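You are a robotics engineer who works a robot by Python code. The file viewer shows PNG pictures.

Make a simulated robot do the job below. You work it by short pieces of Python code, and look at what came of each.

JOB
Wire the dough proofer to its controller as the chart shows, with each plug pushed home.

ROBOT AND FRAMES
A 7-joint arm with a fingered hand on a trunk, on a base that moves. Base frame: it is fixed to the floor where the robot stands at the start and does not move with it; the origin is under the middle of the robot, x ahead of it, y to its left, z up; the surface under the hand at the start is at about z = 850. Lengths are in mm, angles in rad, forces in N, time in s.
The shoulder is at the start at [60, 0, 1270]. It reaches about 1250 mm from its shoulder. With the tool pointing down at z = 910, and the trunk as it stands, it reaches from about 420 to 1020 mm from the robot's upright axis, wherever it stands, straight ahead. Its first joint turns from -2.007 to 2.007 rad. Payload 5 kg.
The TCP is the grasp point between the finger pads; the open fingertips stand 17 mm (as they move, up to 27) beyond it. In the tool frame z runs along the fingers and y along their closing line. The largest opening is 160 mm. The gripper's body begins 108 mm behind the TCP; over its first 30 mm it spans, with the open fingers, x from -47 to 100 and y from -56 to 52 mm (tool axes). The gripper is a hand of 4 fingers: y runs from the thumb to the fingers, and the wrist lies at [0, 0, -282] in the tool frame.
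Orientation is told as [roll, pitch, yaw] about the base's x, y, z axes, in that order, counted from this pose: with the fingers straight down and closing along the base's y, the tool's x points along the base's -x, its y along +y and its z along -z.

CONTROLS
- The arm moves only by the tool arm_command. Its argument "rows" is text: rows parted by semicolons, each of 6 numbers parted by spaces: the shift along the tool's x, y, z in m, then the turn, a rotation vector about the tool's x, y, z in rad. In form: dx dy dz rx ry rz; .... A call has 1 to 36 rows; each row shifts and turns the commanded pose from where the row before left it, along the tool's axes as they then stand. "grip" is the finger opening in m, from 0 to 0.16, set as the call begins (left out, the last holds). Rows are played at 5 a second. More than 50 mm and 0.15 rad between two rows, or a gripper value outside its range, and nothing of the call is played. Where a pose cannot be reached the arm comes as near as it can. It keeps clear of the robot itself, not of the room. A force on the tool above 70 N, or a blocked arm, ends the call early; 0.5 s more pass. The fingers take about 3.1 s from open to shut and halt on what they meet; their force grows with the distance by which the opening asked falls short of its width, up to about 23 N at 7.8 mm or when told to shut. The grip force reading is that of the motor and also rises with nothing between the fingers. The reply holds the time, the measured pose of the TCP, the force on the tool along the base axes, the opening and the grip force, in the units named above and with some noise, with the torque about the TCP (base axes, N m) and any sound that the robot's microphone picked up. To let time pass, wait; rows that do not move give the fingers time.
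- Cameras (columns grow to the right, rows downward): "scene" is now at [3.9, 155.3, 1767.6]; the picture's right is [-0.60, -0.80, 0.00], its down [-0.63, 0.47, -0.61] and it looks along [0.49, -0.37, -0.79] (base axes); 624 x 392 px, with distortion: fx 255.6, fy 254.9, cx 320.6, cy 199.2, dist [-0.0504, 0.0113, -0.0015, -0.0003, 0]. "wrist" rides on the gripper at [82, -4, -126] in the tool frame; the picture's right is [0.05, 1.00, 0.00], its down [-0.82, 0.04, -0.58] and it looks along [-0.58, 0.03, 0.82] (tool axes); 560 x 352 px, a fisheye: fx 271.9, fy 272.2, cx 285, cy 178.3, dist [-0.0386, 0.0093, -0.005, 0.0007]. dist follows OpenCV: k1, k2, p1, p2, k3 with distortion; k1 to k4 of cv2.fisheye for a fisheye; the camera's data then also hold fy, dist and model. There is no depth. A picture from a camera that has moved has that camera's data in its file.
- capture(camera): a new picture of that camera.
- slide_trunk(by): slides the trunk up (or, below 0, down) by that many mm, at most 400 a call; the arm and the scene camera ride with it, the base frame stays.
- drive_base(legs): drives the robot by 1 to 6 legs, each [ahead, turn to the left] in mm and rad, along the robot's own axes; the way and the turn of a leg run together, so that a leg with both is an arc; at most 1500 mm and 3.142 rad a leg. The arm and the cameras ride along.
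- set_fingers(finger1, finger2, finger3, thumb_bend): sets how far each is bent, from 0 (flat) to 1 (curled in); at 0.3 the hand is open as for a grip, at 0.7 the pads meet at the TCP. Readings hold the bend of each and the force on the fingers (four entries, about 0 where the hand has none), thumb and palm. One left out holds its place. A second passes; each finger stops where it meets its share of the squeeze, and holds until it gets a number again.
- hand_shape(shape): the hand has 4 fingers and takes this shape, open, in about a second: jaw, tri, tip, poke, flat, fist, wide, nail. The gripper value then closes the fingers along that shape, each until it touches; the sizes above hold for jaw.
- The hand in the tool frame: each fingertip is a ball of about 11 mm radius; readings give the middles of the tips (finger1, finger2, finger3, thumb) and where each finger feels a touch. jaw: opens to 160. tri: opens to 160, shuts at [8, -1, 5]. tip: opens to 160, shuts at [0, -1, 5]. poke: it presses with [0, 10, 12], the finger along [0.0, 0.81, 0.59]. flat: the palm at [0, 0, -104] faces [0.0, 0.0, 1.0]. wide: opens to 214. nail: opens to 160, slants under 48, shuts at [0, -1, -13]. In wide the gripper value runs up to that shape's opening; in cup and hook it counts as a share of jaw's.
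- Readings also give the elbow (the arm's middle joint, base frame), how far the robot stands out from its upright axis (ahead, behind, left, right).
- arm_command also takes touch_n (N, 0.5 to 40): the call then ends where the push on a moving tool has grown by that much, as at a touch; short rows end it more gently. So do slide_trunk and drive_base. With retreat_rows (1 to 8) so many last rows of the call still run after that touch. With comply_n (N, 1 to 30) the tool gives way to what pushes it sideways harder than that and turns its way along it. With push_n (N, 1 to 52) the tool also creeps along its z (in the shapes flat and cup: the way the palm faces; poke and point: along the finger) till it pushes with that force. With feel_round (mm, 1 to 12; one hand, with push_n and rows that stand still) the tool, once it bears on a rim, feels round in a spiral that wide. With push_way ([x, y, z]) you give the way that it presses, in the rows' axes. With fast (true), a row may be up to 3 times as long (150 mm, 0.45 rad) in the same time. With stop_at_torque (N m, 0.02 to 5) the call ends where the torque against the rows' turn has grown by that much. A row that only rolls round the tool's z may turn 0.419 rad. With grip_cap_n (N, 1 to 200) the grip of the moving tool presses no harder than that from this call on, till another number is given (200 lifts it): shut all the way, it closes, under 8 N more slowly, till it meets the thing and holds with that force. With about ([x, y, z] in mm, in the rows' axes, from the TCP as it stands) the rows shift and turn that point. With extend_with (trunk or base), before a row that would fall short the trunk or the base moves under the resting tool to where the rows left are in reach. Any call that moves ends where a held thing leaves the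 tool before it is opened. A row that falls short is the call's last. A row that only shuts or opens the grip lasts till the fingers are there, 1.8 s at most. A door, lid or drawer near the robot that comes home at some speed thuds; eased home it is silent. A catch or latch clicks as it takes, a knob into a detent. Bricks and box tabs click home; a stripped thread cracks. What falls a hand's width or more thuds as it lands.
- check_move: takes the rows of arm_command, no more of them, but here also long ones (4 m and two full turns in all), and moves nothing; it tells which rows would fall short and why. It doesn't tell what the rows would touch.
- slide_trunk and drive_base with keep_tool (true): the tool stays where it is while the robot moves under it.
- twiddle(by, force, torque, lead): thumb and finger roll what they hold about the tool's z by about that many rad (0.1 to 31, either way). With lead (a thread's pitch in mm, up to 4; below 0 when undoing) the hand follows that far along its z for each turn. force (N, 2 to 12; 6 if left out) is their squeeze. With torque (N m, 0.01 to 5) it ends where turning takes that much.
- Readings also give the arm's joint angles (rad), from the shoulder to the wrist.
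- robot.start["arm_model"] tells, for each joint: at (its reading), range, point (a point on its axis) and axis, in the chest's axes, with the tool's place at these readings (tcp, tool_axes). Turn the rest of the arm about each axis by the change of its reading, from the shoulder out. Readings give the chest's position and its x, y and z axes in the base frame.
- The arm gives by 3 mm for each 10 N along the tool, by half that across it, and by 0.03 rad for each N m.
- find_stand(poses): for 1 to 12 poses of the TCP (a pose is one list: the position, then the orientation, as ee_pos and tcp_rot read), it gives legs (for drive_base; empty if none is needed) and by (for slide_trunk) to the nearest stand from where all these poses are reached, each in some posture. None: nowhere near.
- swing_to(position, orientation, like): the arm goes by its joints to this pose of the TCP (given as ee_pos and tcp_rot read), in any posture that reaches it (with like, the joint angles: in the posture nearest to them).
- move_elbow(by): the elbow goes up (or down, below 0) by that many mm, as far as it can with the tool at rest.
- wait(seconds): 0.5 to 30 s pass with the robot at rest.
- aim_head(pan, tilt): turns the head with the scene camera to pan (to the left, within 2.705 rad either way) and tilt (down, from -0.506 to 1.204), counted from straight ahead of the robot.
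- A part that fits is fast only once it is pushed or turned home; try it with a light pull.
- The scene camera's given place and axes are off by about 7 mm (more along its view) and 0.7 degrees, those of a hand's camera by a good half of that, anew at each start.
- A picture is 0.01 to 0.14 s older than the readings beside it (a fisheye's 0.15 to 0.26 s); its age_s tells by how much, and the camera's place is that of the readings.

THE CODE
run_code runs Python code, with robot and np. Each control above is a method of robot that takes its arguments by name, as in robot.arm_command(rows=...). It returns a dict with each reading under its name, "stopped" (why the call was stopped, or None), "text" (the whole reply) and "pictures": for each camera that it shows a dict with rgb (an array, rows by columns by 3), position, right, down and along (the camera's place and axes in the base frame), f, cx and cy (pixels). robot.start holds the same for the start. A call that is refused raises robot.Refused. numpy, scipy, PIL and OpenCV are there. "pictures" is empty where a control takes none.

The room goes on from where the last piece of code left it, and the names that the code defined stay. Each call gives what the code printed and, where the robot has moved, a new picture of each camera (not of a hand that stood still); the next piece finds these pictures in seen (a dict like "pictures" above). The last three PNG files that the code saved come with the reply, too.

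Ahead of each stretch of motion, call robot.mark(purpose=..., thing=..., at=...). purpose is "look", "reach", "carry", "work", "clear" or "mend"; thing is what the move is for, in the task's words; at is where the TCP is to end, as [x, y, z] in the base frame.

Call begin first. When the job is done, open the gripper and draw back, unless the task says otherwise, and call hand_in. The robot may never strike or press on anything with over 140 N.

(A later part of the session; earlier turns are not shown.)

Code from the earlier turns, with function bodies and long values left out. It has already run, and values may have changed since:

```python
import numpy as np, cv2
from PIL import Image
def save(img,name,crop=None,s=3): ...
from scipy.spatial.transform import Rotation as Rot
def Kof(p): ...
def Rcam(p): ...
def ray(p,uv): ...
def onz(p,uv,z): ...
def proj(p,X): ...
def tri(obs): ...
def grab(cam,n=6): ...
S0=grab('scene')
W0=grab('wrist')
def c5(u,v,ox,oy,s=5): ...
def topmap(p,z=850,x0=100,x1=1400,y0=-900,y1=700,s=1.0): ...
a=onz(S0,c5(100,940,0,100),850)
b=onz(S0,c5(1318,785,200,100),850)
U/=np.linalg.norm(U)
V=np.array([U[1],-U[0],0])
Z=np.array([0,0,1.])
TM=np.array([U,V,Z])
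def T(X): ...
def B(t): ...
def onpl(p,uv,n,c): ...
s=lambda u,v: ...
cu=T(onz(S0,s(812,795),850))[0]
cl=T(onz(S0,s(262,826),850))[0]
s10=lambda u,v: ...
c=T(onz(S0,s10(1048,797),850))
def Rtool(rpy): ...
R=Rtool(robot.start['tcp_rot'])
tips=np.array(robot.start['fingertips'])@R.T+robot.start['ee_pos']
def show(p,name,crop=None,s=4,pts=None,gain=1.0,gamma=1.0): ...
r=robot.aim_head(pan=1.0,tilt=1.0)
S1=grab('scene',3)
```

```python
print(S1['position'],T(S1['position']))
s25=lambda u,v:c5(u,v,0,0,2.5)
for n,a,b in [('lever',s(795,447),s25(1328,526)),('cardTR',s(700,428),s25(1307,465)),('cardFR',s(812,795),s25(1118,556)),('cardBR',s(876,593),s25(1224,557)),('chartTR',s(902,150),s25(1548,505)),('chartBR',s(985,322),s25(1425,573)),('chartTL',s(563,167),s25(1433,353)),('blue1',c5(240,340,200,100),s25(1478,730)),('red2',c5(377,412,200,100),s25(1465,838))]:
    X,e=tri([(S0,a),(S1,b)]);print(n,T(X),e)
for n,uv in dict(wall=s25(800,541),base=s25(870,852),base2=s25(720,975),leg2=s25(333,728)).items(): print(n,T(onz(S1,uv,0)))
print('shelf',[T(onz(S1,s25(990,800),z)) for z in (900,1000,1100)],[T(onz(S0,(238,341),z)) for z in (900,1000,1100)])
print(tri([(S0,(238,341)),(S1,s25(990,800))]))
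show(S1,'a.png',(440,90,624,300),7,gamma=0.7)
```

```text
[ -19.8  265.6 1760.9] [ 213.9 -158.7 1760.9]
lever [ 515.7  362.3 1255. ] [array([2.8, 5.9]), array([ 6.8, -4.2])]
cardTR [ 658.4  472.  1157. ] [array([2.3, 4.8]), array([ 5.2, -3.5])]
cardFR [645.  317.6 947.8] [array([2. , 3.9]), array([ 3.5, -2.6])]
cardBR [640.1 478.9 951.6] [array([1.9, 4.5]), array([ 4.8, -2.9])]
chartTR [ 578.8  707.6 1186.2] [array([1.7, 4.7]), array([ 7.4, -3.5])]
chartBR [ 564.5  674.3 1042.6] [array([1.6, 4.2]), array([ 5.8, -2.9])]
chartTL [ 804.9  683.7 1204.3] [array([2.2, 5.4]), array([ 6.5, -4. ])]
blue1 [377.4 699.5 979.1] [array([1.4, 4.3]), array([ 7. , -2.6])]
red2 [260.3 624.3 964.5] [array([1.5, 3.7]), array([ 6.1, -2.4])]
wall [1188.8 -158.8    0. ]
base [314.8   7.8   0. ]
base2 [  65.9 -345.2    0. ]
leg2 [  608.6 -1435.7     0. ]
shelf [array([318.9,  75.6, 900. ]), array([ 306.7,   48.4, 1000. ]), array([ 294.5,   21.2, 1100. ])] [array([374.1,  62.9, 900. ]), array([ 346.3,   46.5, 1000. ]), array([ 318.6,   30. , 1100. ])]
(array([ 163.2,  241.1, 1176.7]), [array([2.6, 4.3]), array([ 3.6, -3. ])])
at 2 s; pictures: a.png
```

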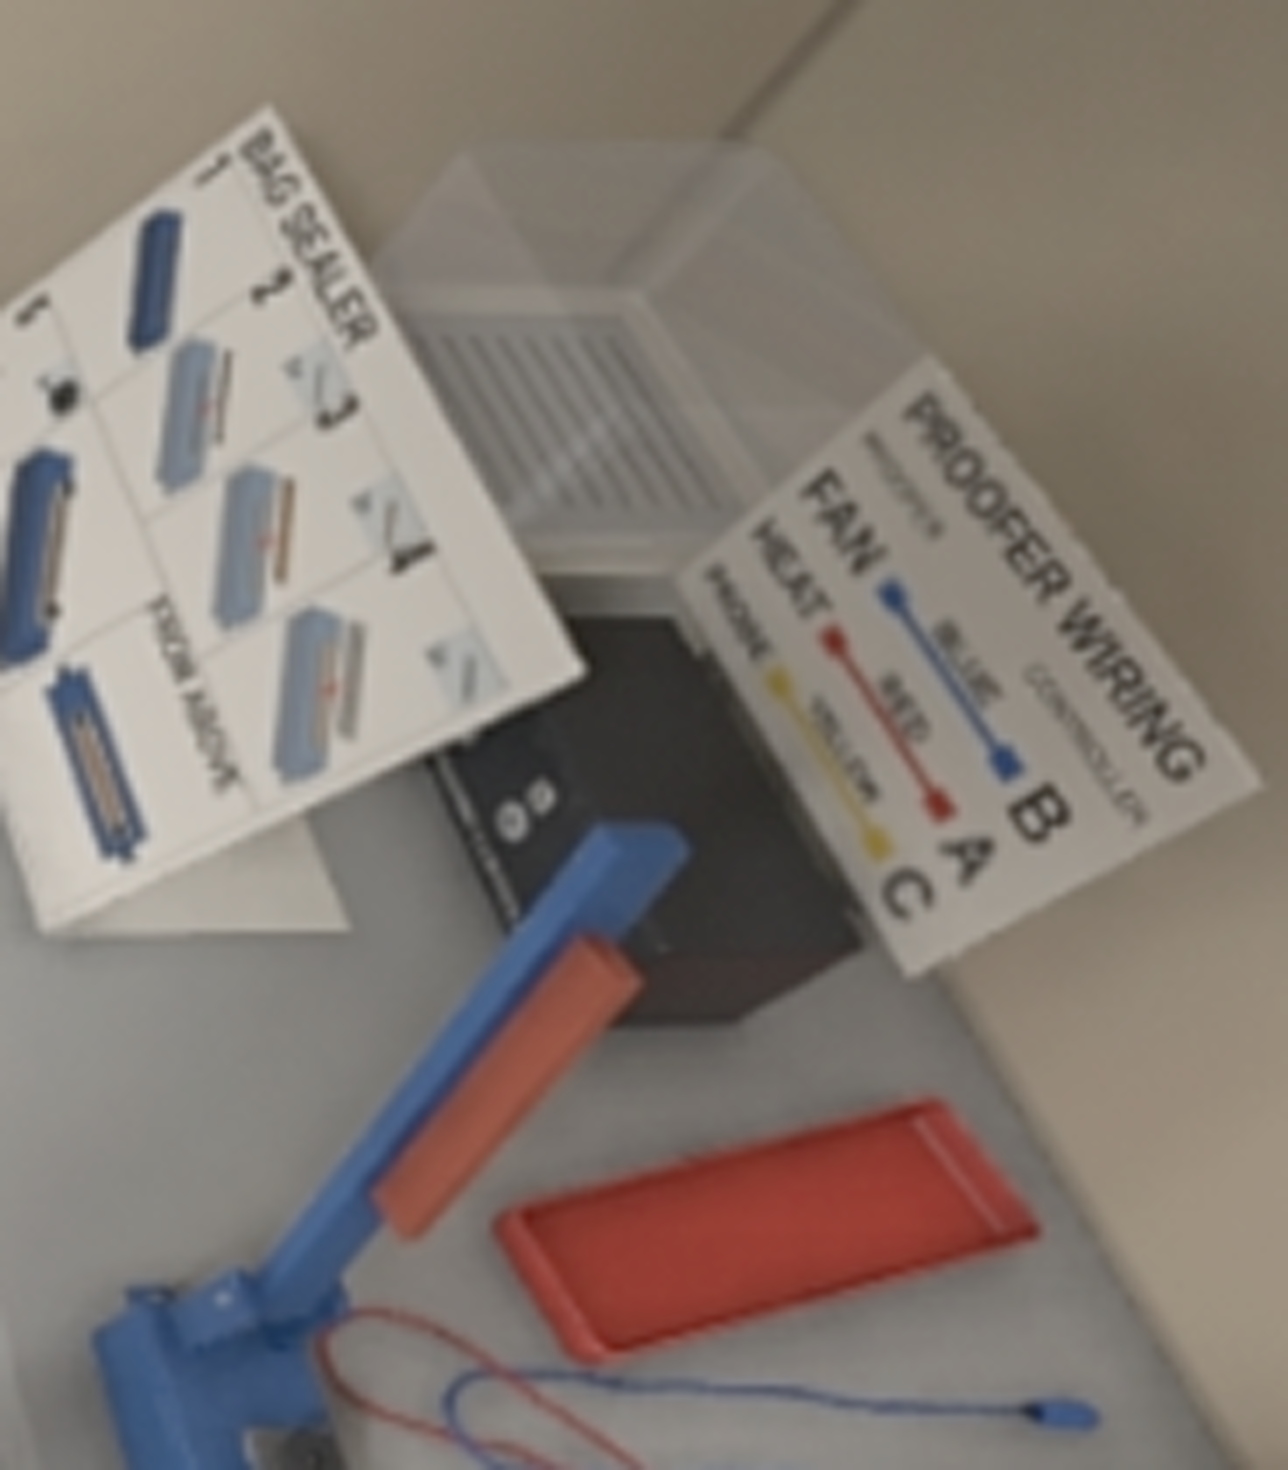

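```python
def brief(r):
    global last
    last=r
    print('t',r['time'],'stop',r['stopped'],'| T',T(r['ee_pos']),'rpy',r['tcp_rot'],'| F(T)',T(r['ft_force']),'M',r['ft_torque'],'gap',r['finger_gap'],'gf',r['finger_force'])
robot.mark(purpose='reach',thing='stand in reach of the leads, the controller and the proofer',at=[float(x) for x in B([694,660,1334])])
r=robot.slide_trunk(by=180);brief(r)
r=robot.drive_base(legs=[[0,1.006],[440,0],[130,-1.006]]);brief(r)
r=robot.aim_head(pan=-0.55,tilt=1.0);print(r['text'])
S2=grab('scene');W2=grab('wrist');r2=r
show(S2,'a.png',None,2.5,gamma=0.8);show(W2,'b.png',None,3,gamma=0.7)
```

```text
t 4.9 stop None | T [ 134.   599.5 1333.6] rpy [0.002, 0.0, 0.001] | F(T) [-0.1  0.6 -0.1] M [0.01, -0.01, -0.02] gap 160.0 gf 0.1
t 13.1 stop None | T [ 683.8  657.4 1333.4] rpy [0.002, 0.0, -0.001] | F(T) [ 0.  -0.1 -0.3] M [-0.01, 0.03, -0.03] gap 160.0 gf 0.1
time: 15.1
ee_pos: [920.6, 226.6, 1333.6]
tcp_rot: [0.002, 0.0, -0.001]
ft_force: [0.3, 0.8, 0.9]
ft_torque: [-0.02, 0.0, -0.01]
finger_gap: 160.0
finger_force: 0.0
shape: jaw
bend: [0.3, 0.3, 0.3, 0.3]
finger forces: [0.0, 0.0, 0.1, 0.0, 0.0, 0.1]
fingertips: [[29.8, 90.1, 6.5], [0.6, 89.8, 6.1], [-30.3, 90.7, 6.6], [-0.2, -92.1, 3.4]]
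joint angles: [0.663, 0.34, 0.332, 2.025, -0.152, 0.801, -1.812]
elbow: [572.3, 320.9, 1908.1]
trunk travel left (down, up): [-804.0, 186.0]
robot x, y, heading: [340.0, 433.6, 0.004]
stands out: [641.0, 310.0, 350.0, 350.0]
chest position: [344.1, 434.9, 1448.6]
chest axes: [[1.0, -0.0012, -0.0001], [0.0012, 1.0, 0.0], [0.0001, 0.0, 1.0]]
head pan, tilt: [-0.552, 1.0]
at 15 s; pictures: scene, wrist, a.png, b.png
```

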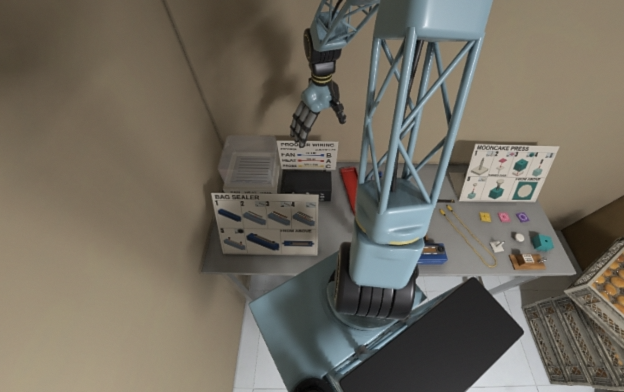

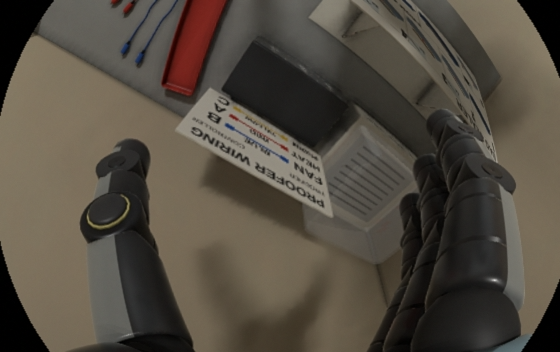

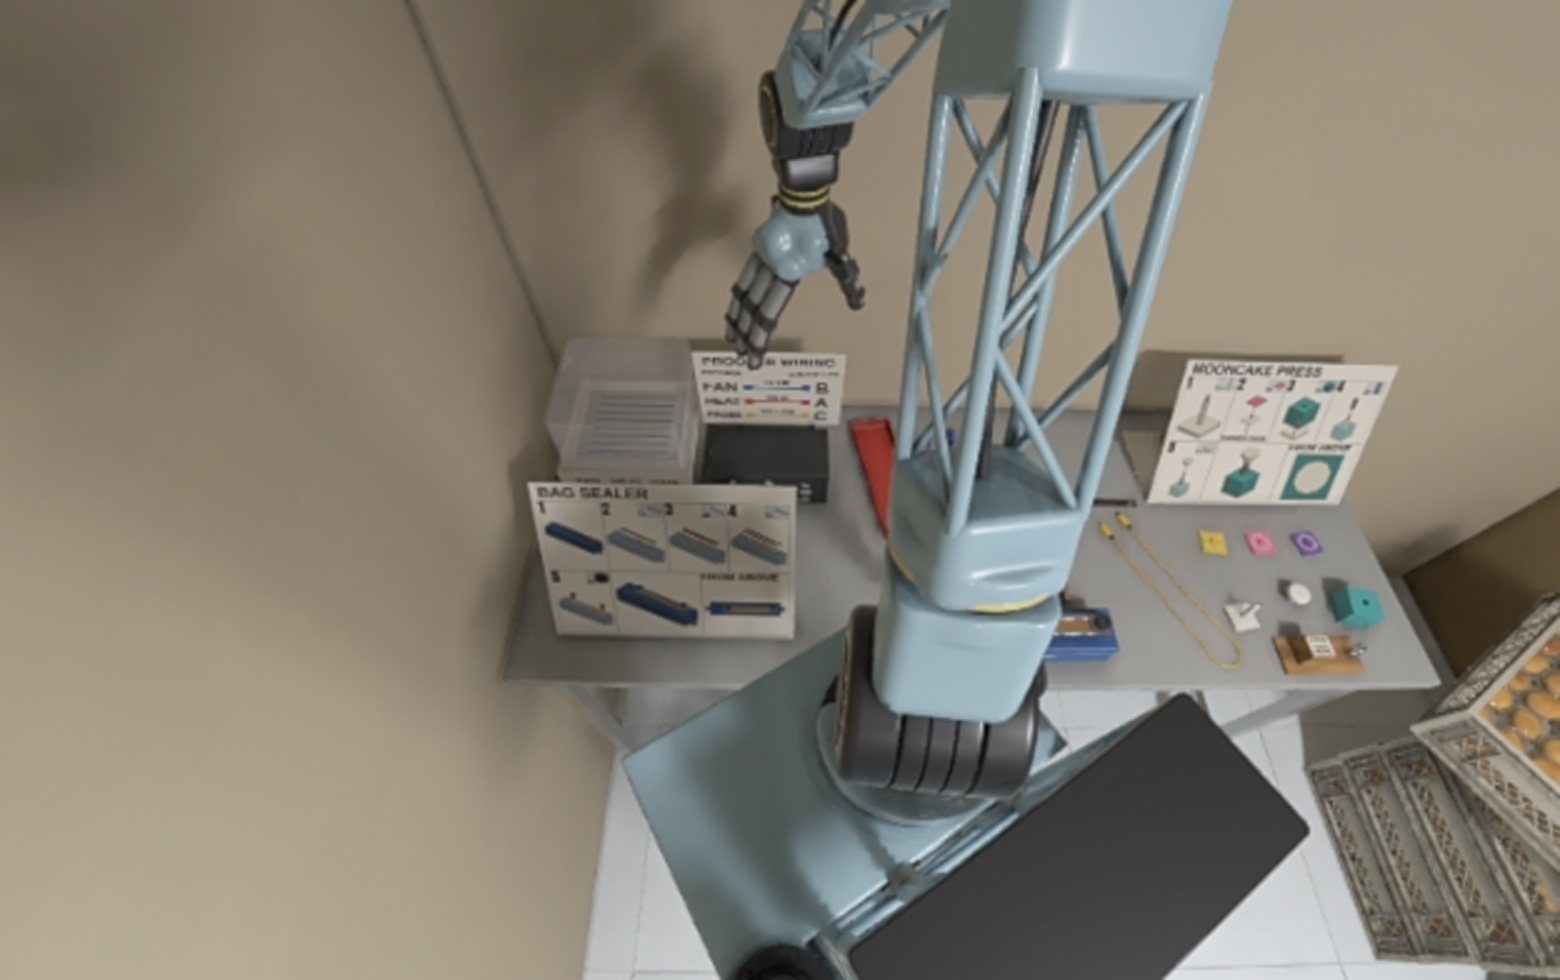

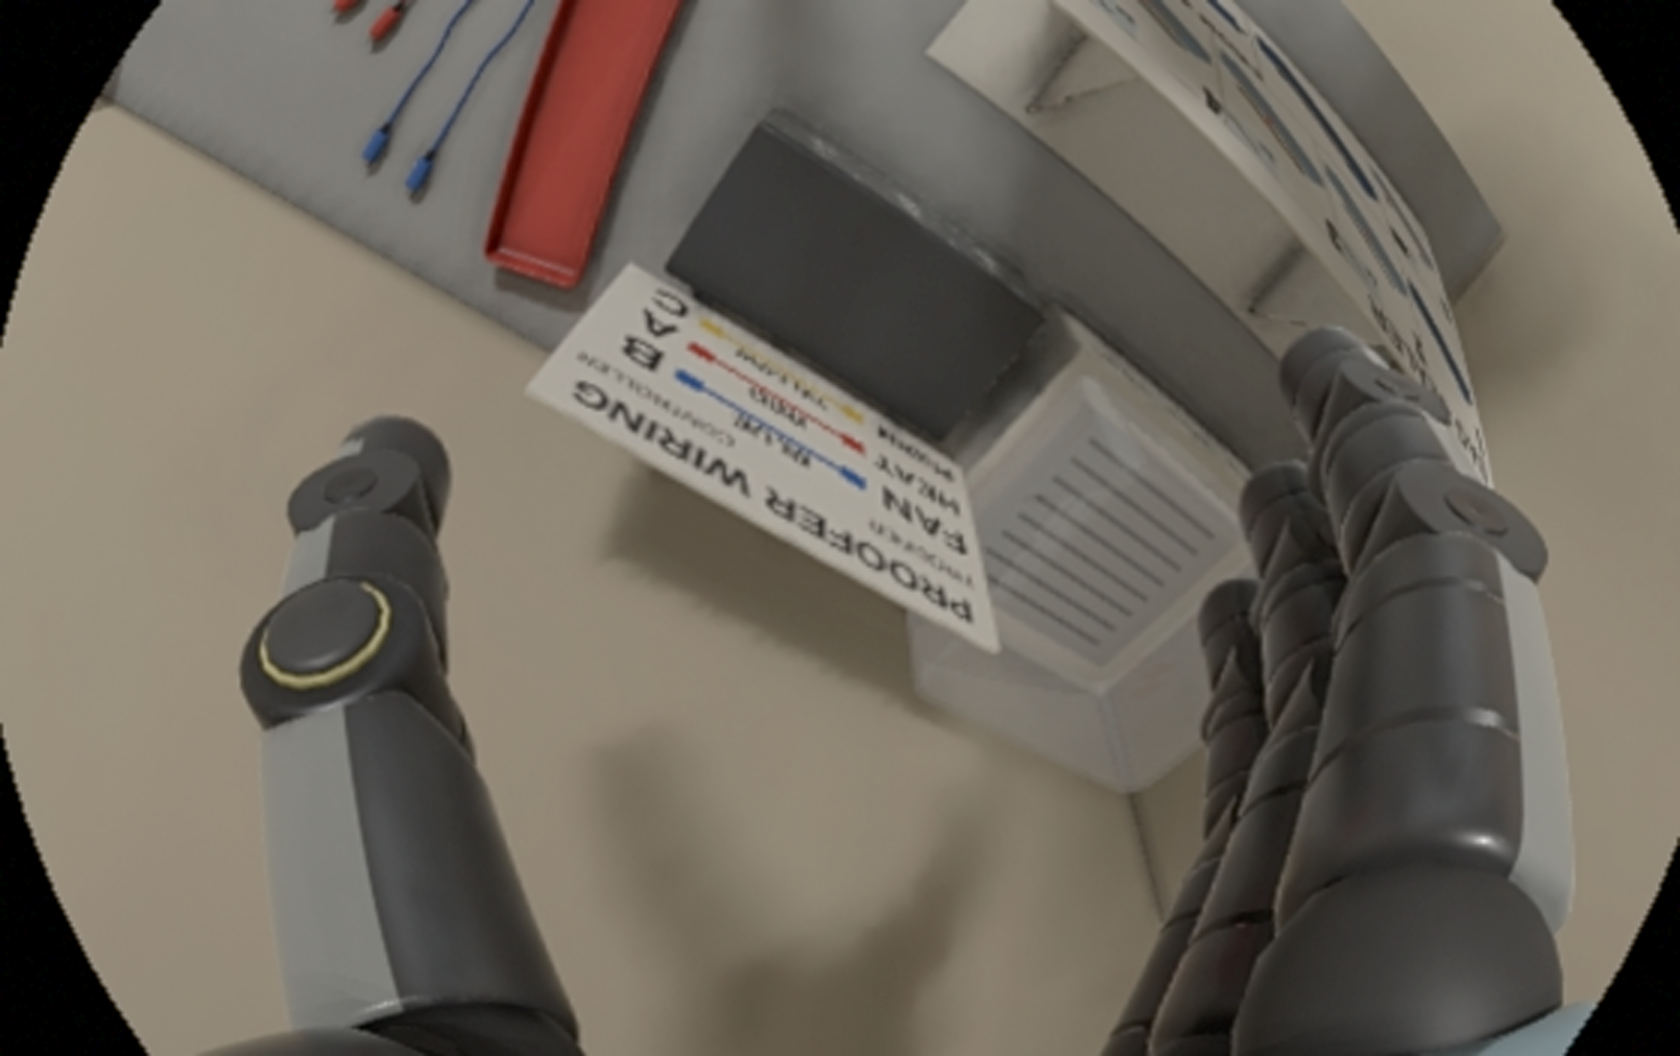

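```python
S2=grab('scene',12);W2=grab('wrist',12)
show(S2,'a.png',(190,120,380,280),8,gamma=0.7)
show(W2,'b.png',(200,0,520,280),5,gamma=0.6)
show(S2,'c.png',(400,140,590,290),8,gamma=0.8)
```

```text
at 15 s; pictures: a.png, b.png, c.png
```

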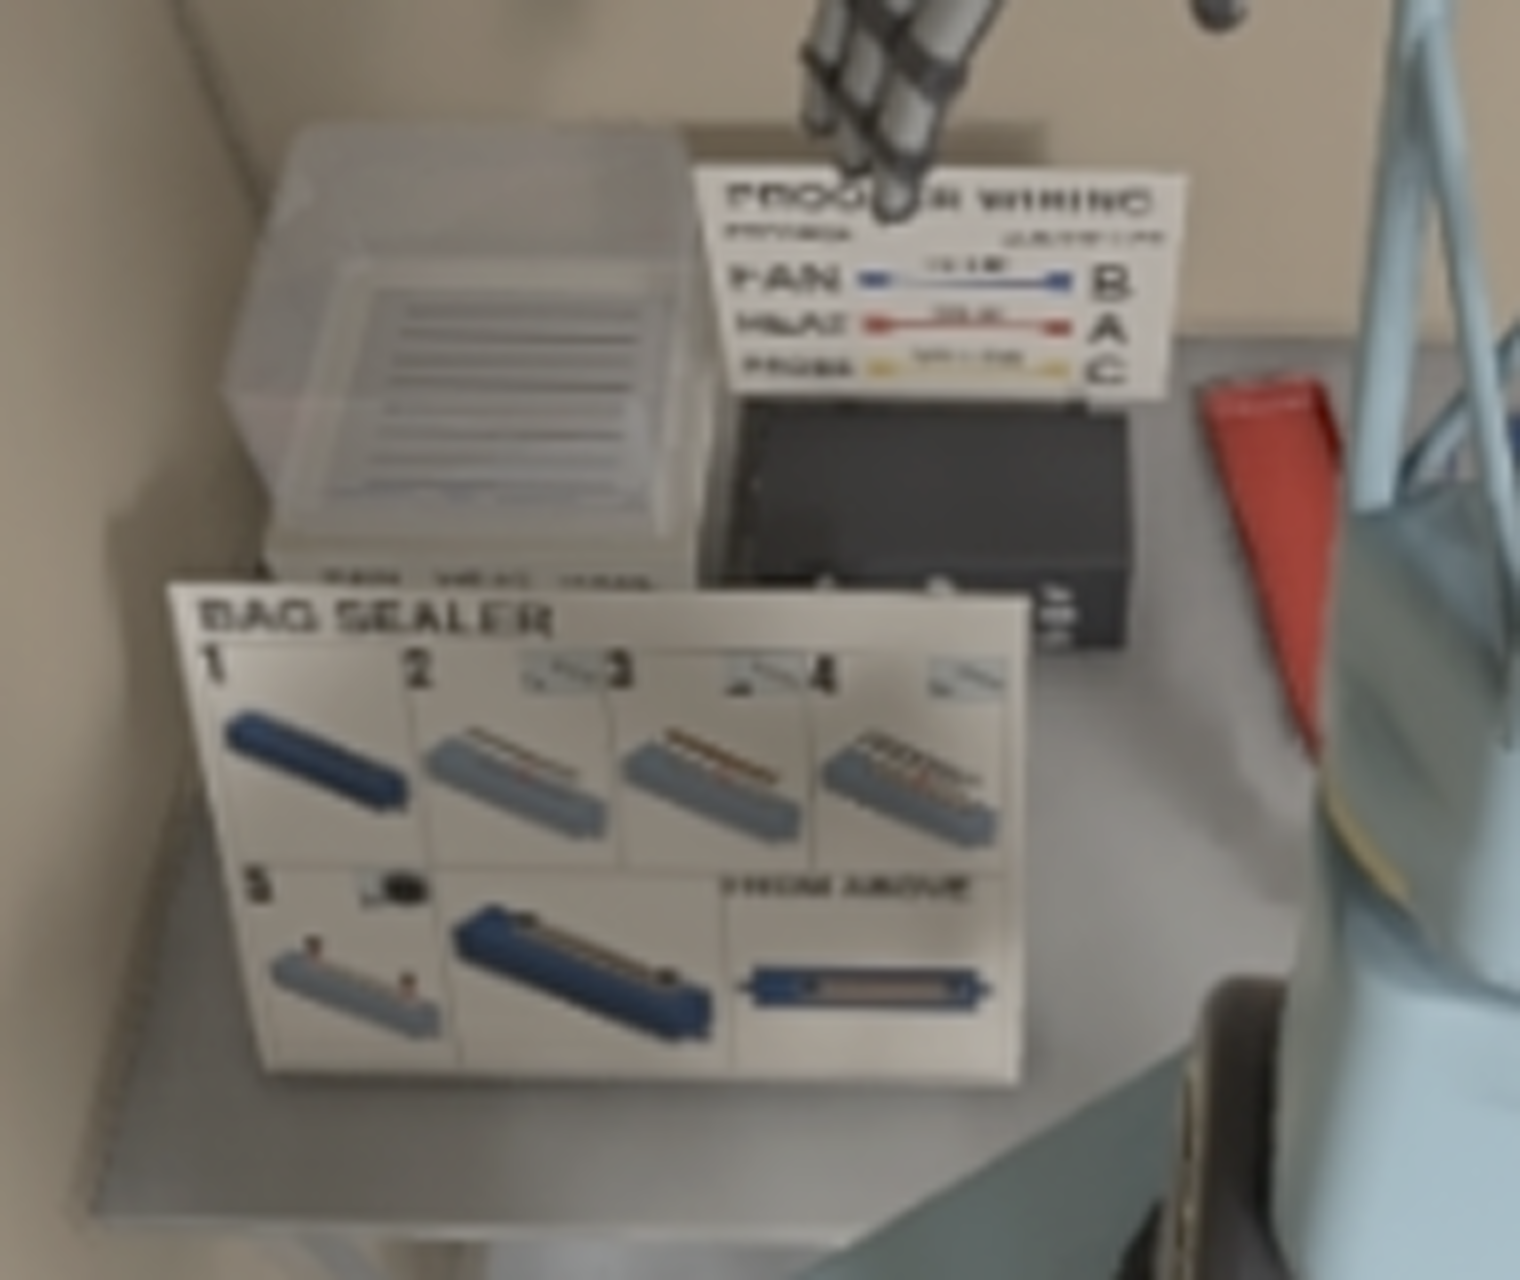

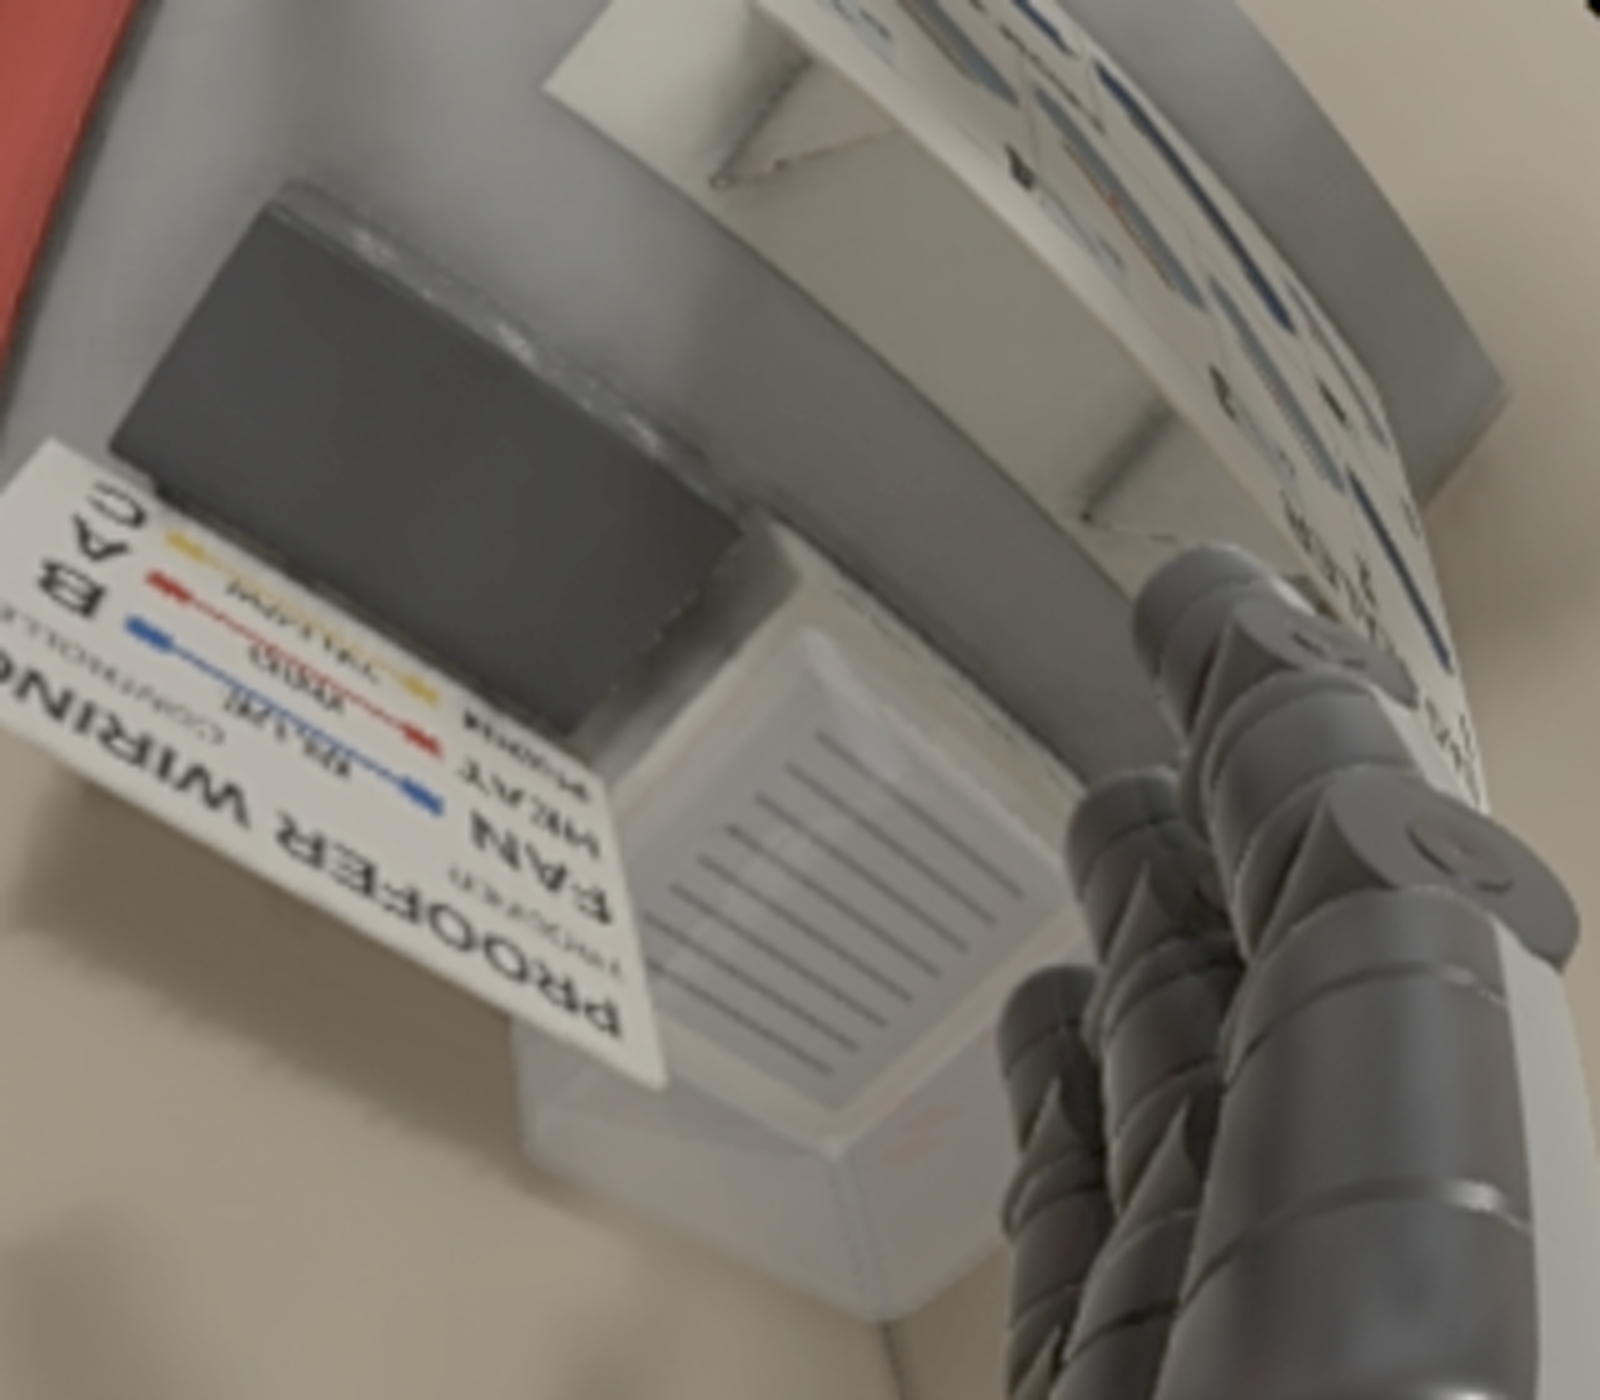

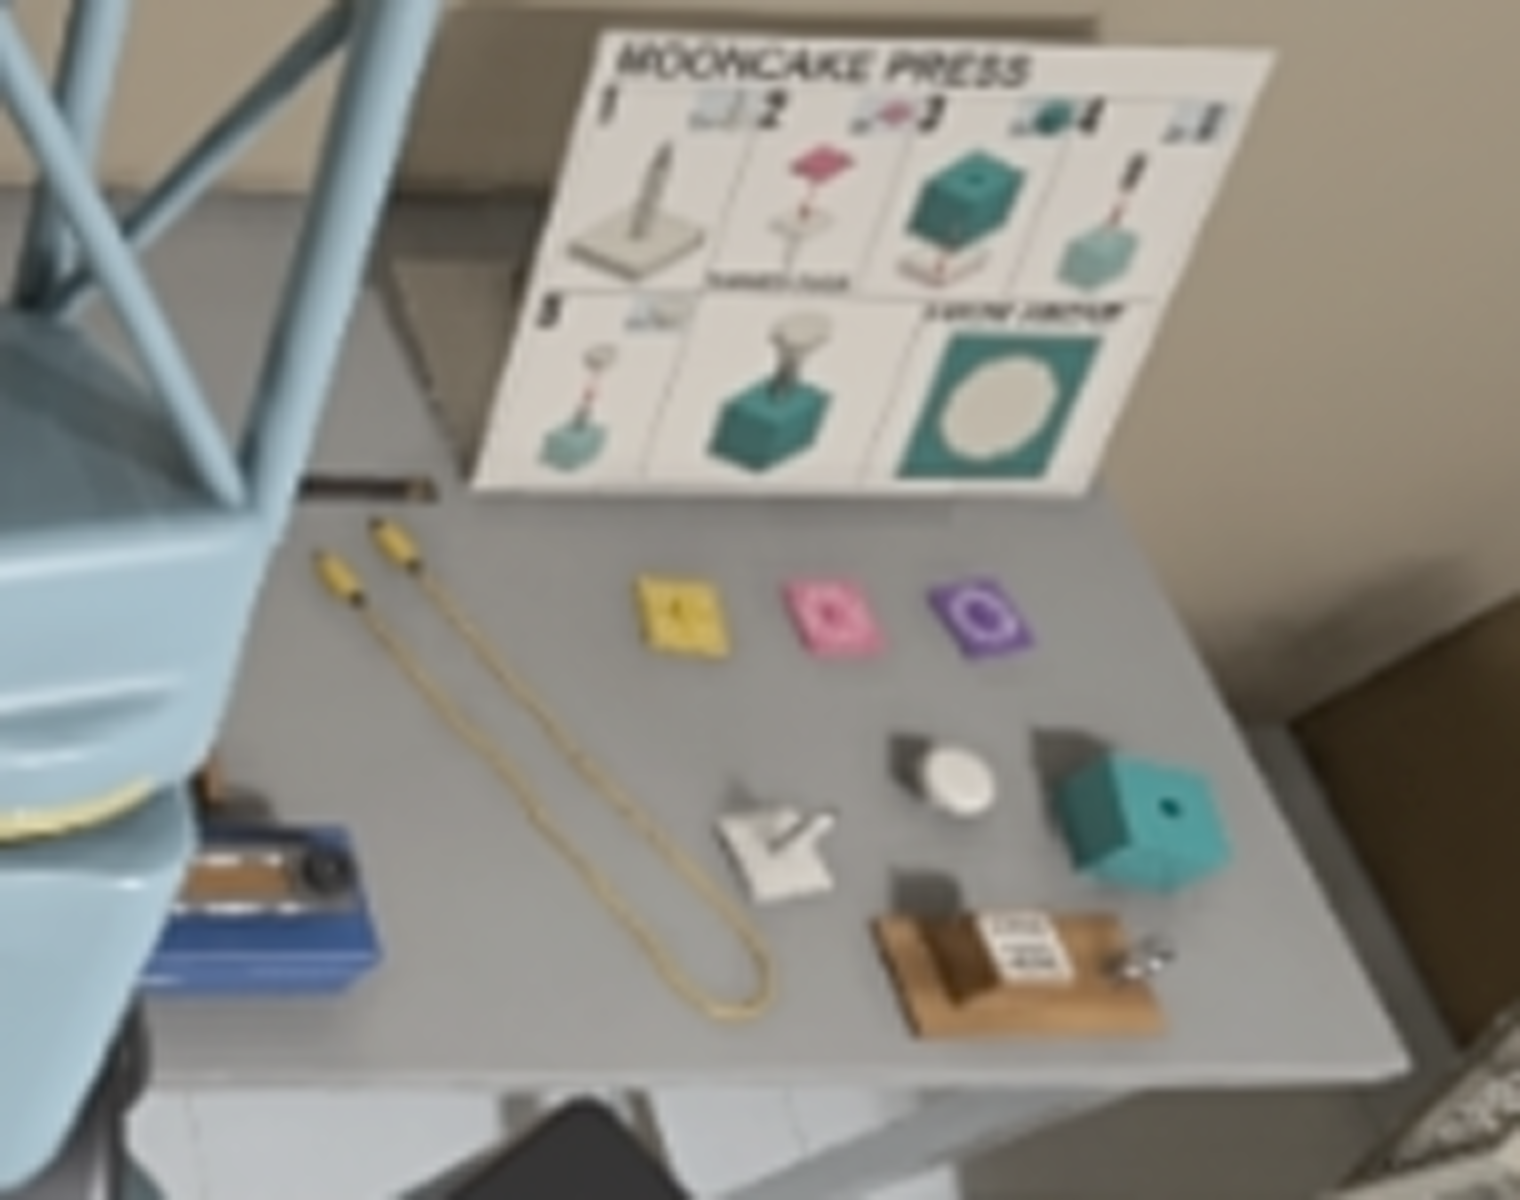

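```python
from scipy.optimize import least_squares
a2=lambda u,v:c5(u,v,190,120,8);c2=lambda u,v:c5(u,v,400,140,8);w2=lambda u,v:c5(u,v,200,0,5);f3=lambda u,v:c5(u,v,0,0,3);s1=lambda u,v:c5(u,v,440,90,7);sr=lambda u,v:c5(u,v,200,100,5)
VW=dict(S0=S0,S1=S1,S2=S2,W0=W0,W2=W2)
OBS=dict(
cardTL=dict(S0=s(77,460),S1=s1(270,104),S2=a2(168,583)),
cardTR=dict(S0=s(700,428),S1=s1(586,673),S2=a2(1031,598)),
cardFL=dict(S0=s(262,826),S2=a2(268,1070),S1=s25(1058,373)),
cardFR=dict(S0=s(812,795),S1=s1(46,930),S2=a2(1018,1081)),
cardBR=dict(S0=s(876,593),S1=s1(350,930),W2=w2(545,88)),
chartTL=dict(S0=s10(222,133),S1=s1(930,354),S2=a2(693,168),W2=w2(665,1088)),
chartTR=dict(S0=s10(902,98),S1=s1(1264,783),S2=a2(1187,175),W2=f3(527,390)),
chartBR=dict(S0=s10(1074,441),S1=s1(912,977),S2=a2(1166,399),W2=w2(50,438)),
chartBL=dict(S0=s10(467,474),S1=s1(676,574),S2=a2(733,392),W2=w2(597,772)),
ctrlTFR=dict(S0=s10(968,655),S2=a2(1129,567),W2=w2(268,205)),
ctrlTBR=dict(S0=s10(1022,468),S1=s1(862,945),S2=a2(1129,415),W2=w2(108,443)),
ctrlTFL=dict(S2=a2(730,560),W2=w2(745,527)),
ctrlBFR=dict(S0=s10(1048,797),S2=a2(1123,648),W2=w2(297,180)),
sockC=dict(S0=s10(912,748),S2=a2(1057,632),W2=w2(378,240)),
sockB=dict(S1=s1(512,821),W2=w2(515,335)),
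sockA=dict(S0=s10(593,765),W2=w2(645,430)),
prfTFR=dict(S2=a2(700,540),W2=w2(803,575)),
tblFL=dict(S0=s(100,940),S2=a2(95,1213),W2=w2(1505,383),S1=s25(1007,343)),
tblFR=dict(S0=sr(1318,785),S2=c2(1411,1068)),
moonFL=dict(S2=c2(472,491),W0=f3(495,150)),
moonTL=dict(S2=c2(603,31),W0=f3(150,640)),
moonTR=dict(S2=c2(1278,50),S0=sr(1168,104)),
stripR=dict(S0=sr(668,452),S2=c2(420,489),W0=f3(546,174)),
stripL=dict(S0=sr(437,462),S1=s25(1441,889),W0=f3(866,369)),
y1=dict(S0=sr(591,511),S2=c2(339,575),W0=f3(728,133)),
y2=dict(S0=sr(638,488),S2=c2(395,545),W0=f3(631,129)),
blue1=dict(S0=sr(240,340),S1=s1(1068,1414),W0=f3(946,690),W2=f3(420,172)),
blue2=dict(S0=sr(291,340),S1=s25(1497,766),W0=f3(896,660),W2=f3(376,146)),
red1=dict(S0=sr(330,410),S1=s25(1451,801),W0=f3(934,541),W2=f3(385,23)),
red2=dict(S0=sr(377,412),S1=s25(1465,838),W0=f3(884,500)),
)
KNOWN=[('S0',tips[i],c5(*uv,250,100,10)) for i,uv in enumerate([(326,722),(275,675),(229,625),(712,458)])]
def corr(p,x):
    R=Rcam(p);q=dict(p);R2=R@Rot.from_rotvec(x[:3]).as_matrix()
    q['position']=np.array(p['position'])+R@x[3:6];q['right'],q['down'],q['along']=R2.T
    return q
def ba(OBS,VW,extra=None):
    names=list(OBS)
    X0=np.array([tri([(VW[k],np.array(uv)) for k,uv in OBS[n].items()])[0] for n in names])
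    def res(x):
        C={k:corr(p,x[:6] if k[0]=='S' else x[6:12]) for k,p in VW.items()};X=x[12:].reshape(-1,3);r=[]
        for k in C:
            idx=[i for i,n in enumerate(names) if k in OBS[n]]
            if idx: r+=list(((proj(C[k],X[idx]).reshape(-1,2)-np.array([OBS[names[i]][k] for i in idx]))/0.6).ravel())
        for k,P_,uv in KNOWN: r+=list((proj(C[k],P_)-uv)/0.8)
        r+=list(x[:3]/0.012)+list(x[3:6]/6)+list(x[6:9]/0.007)+list(x[9:12]/3.5)
        if extra: r+=extra(x,dict(zip(names,X)),C)
        return np.array(r)
    o=least_squares(res,np.r_[np.zeros(12),X0.ravel()],loss='soft_l1',x_scale='jac')
    return o,dict(zip(names,o.x[12:].reshape(-1,3)))
o,PT=ba(OBS,VW);XS=o.x[:6];XW=o.x[6:12]
print(XS[:3]*1000,XS[3:],XW[:3]*1000,XW[3:],np.sqrt(np.mean(o.fun**2)))
for n in PT: print(n,T(PT[n]),[np.round(proj(corr(VW[k],XS if k[0]=='S' else XW),PT[n])-uv,1).tolist() for k,uv in OBS[n].items()])
```

```text
[ 5.2 16.7 -7.6] [ 5.8  1.2 -3.9] [-0.   4.4 -2.2] [0.5 0.7 1.8] 0.5760436670675451
cardTL [1107.   527.8 1116.1] [[0.0, -0.0], [0.0, -0.0], [-0.0, 0.1]]
cardTR [ 683.9  527.4 1117.6] [[-0.0, -0.2], [-0.2, 0.1], [0.0, 0.0]]
cardFL [1101.7  374.6  862.1] [[0.3, -0.2], [0.1, -0.0], [-0.7, -1.1]]
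cardFR [686.1 378.3 858.6] [[-0.1, -0.4], [-0.4, 0.2], [0.1, -0.1]]
cardBR [686.8 568.5 854.5] [[-0.0, -0.2], [-0.0, 0.2], [0.1, 0.0]]
chartTL [ 872.6  787.9 1146.7] [[-0.9, 0.2], [-0.0, -0.4], [-0.1, -0.1], [-0.5, -0.2]]
chartTR [ 603.   789.8 1146.6] [[-0.1, 0.0], [0.1, 0.2], [-0.1, -0.1], [0.0, -0.0]]
chartBR [601.7 787.3 959.3] [[-0.3, 0.3], [-0.2, -0.0], [0.0, -0.2], [-0.3, 0.0]]
chartBL [867.2 782.  963.8] [[0.2, 0.1], [0.2, 0.8], [0.6, -0.0], [0.8, 0.3]]
ctrlTFR [623.7 666.7 949.8] [[-0.2, 0.6], [0.5, -0.4], [0.0, 0.1]]
ctrlTBR [623.4 778.5 953. ] [[0.1, 0.2], [0.4, 0.1], [0.2, -0.1], [0.4, 0.0]]
ctrlTFL [850.4 663.8 947. ] [[2.5, 0.5], [0.1, 0.3]]
ctrlBFR [624.5 664.4 857.6] [[-0.5, 0.1], [0.1, 0.3], [-0.2, 0.1]]
sockC [667.5 662.3 895.7] [[-0.0, 0.6], [-0.0, -1.6], [0.0, -0.0]]
sockB [736.7 662.9 897.7] [[-0.0, -0.0], [-0.0, -0.0]]
sockA [805.9 663.1 898.7] [[0.0, -0.0], [0.0, 0.0]]
prfTFR [872.6 661.  970.7] [[1.0, 0.5], [0.1, 0.3]]
tblFL [1182.6  293.9  853.7] [[-0.1, -0.1], [-0.1, 0.1], [0.0, -0.0], [0.1, 0.5]]
tblFR [-490.5  299.3  851.8] [[-0.0, 0.2], [0.0, -0.2]]
moonFL [-44.3 683.6 851.6] [[-0.4, -0.4], [-0.0, -0.2]]
moonTL [ -43.3  830.8 1117.3] [[0.3, -0.2], [0.1, -0.0]]
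moonTR [-457.5  826.8 1120. ] [[-0.1, 0.3], [0.1, -0.3]]
stripR [-10.2 681.6 851.2] [[-0.5, -0.0], [-0.2, 0.1], [-0.2, -0.1]]
stripL [202.8 680.5 855.5] [[0.1, -0.0], [-0.1, 0.3], [0.1, 0.1]]
y1 [ 66.  609.5 861.6] [[-0.1, -0.1], [-0.1, 0.1], [-0.0, -0.0]]
y2 [ 20.9 634.6 858.1] [[-0.0, 0.0], [0.1, 0.0], [-0.0, 0.0]]
blue1 [397.7 847.9 861.4] [[0.1, -0.0], [-0.2, -0.0], [0.3, -0.2], [-0.5, 0.3]]
blue2 [348.5 845.4 860.1] [[-0.2, 0.0], [0.5, -0.2], [0.0, -0.3], [0.1, -0.0]]
red1 [305.5 749.4 859.8] [[-0.2, -0.1], [-0.1, -0.1], [-0.1, -0.0], [0.0, -0.1]]
red2 [260.3 741.8 861.8] [[-0.2, -0.1], [0.1, -0.1], [-0.1, -0.2]]
at 15 s; pictures: none, as the robot has not moved
```

```python
robot.mark(purpose='reach',thing='blue plug: fingertip pinch',at=[float(x) for x in B([398,845,865])])
r=robot.hand_shape(shape='tip');print(r['text'])
S3=grab('scene',8);W3=grab('wrist',6);r3=r
def tooltobase(r,P): return np.array(P,float)@Rtool(r['tcp_rot']).T+r['ee_pos']
tp=tooltobase(r,r['fingertips'])
show(corr(S3,XS),'a.png',(270,0,380,160),9,tp,gamma=0.7)
show(corr(W3,XW),'b.png',None,3,tp,gamma=0.6)
```

```text
time: 16.0
ee_pos: [920.6, 226.6, 1333.6]
tcp_rot: [0.002, 0.0, -0.001]
ft_force: [0.1, 0.4, 0.4]
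ft_torque: [-0.01, -0.01, -0.02]
finger_gap: 160.0
finger_force: 0.1
shape: tip
bend: [0.03, 0.3, 0.03, 0.28]
finger forces: [0.0, 0.0, 0.0, 0.1, 0.0, 0.1]
fingertips: [[30.7, 124.0, -14.2], [0.6, 89.8, 6.1], [-30.2, 124.2, -14.0], [-0.5, -92.8, 4.0]]
joint angles: [0.663, 0.34, 0.332, 2.025, -0.152, 0.801, -1.813]
elbow: [572.3, 320.9, 1908.1]
trunk travel left (down, up): [-804.0, 186.0]
robot x, y, heading: [340.0, 433.6, 0.004]
stands out: [641.0, 310.0, 350.0, 350.0]
chest position: [344.1, 435.0, 1448.6]
chest axes: [[1.0, -0.0012, -0.0001], [0.0012, 1.0, 0.0], [0.0001, 0.0, 1.0]]
head pan, tilt: [-0.552, 1.0]
at 16 s; pictures: scene, wrist, a.png, b.png
```

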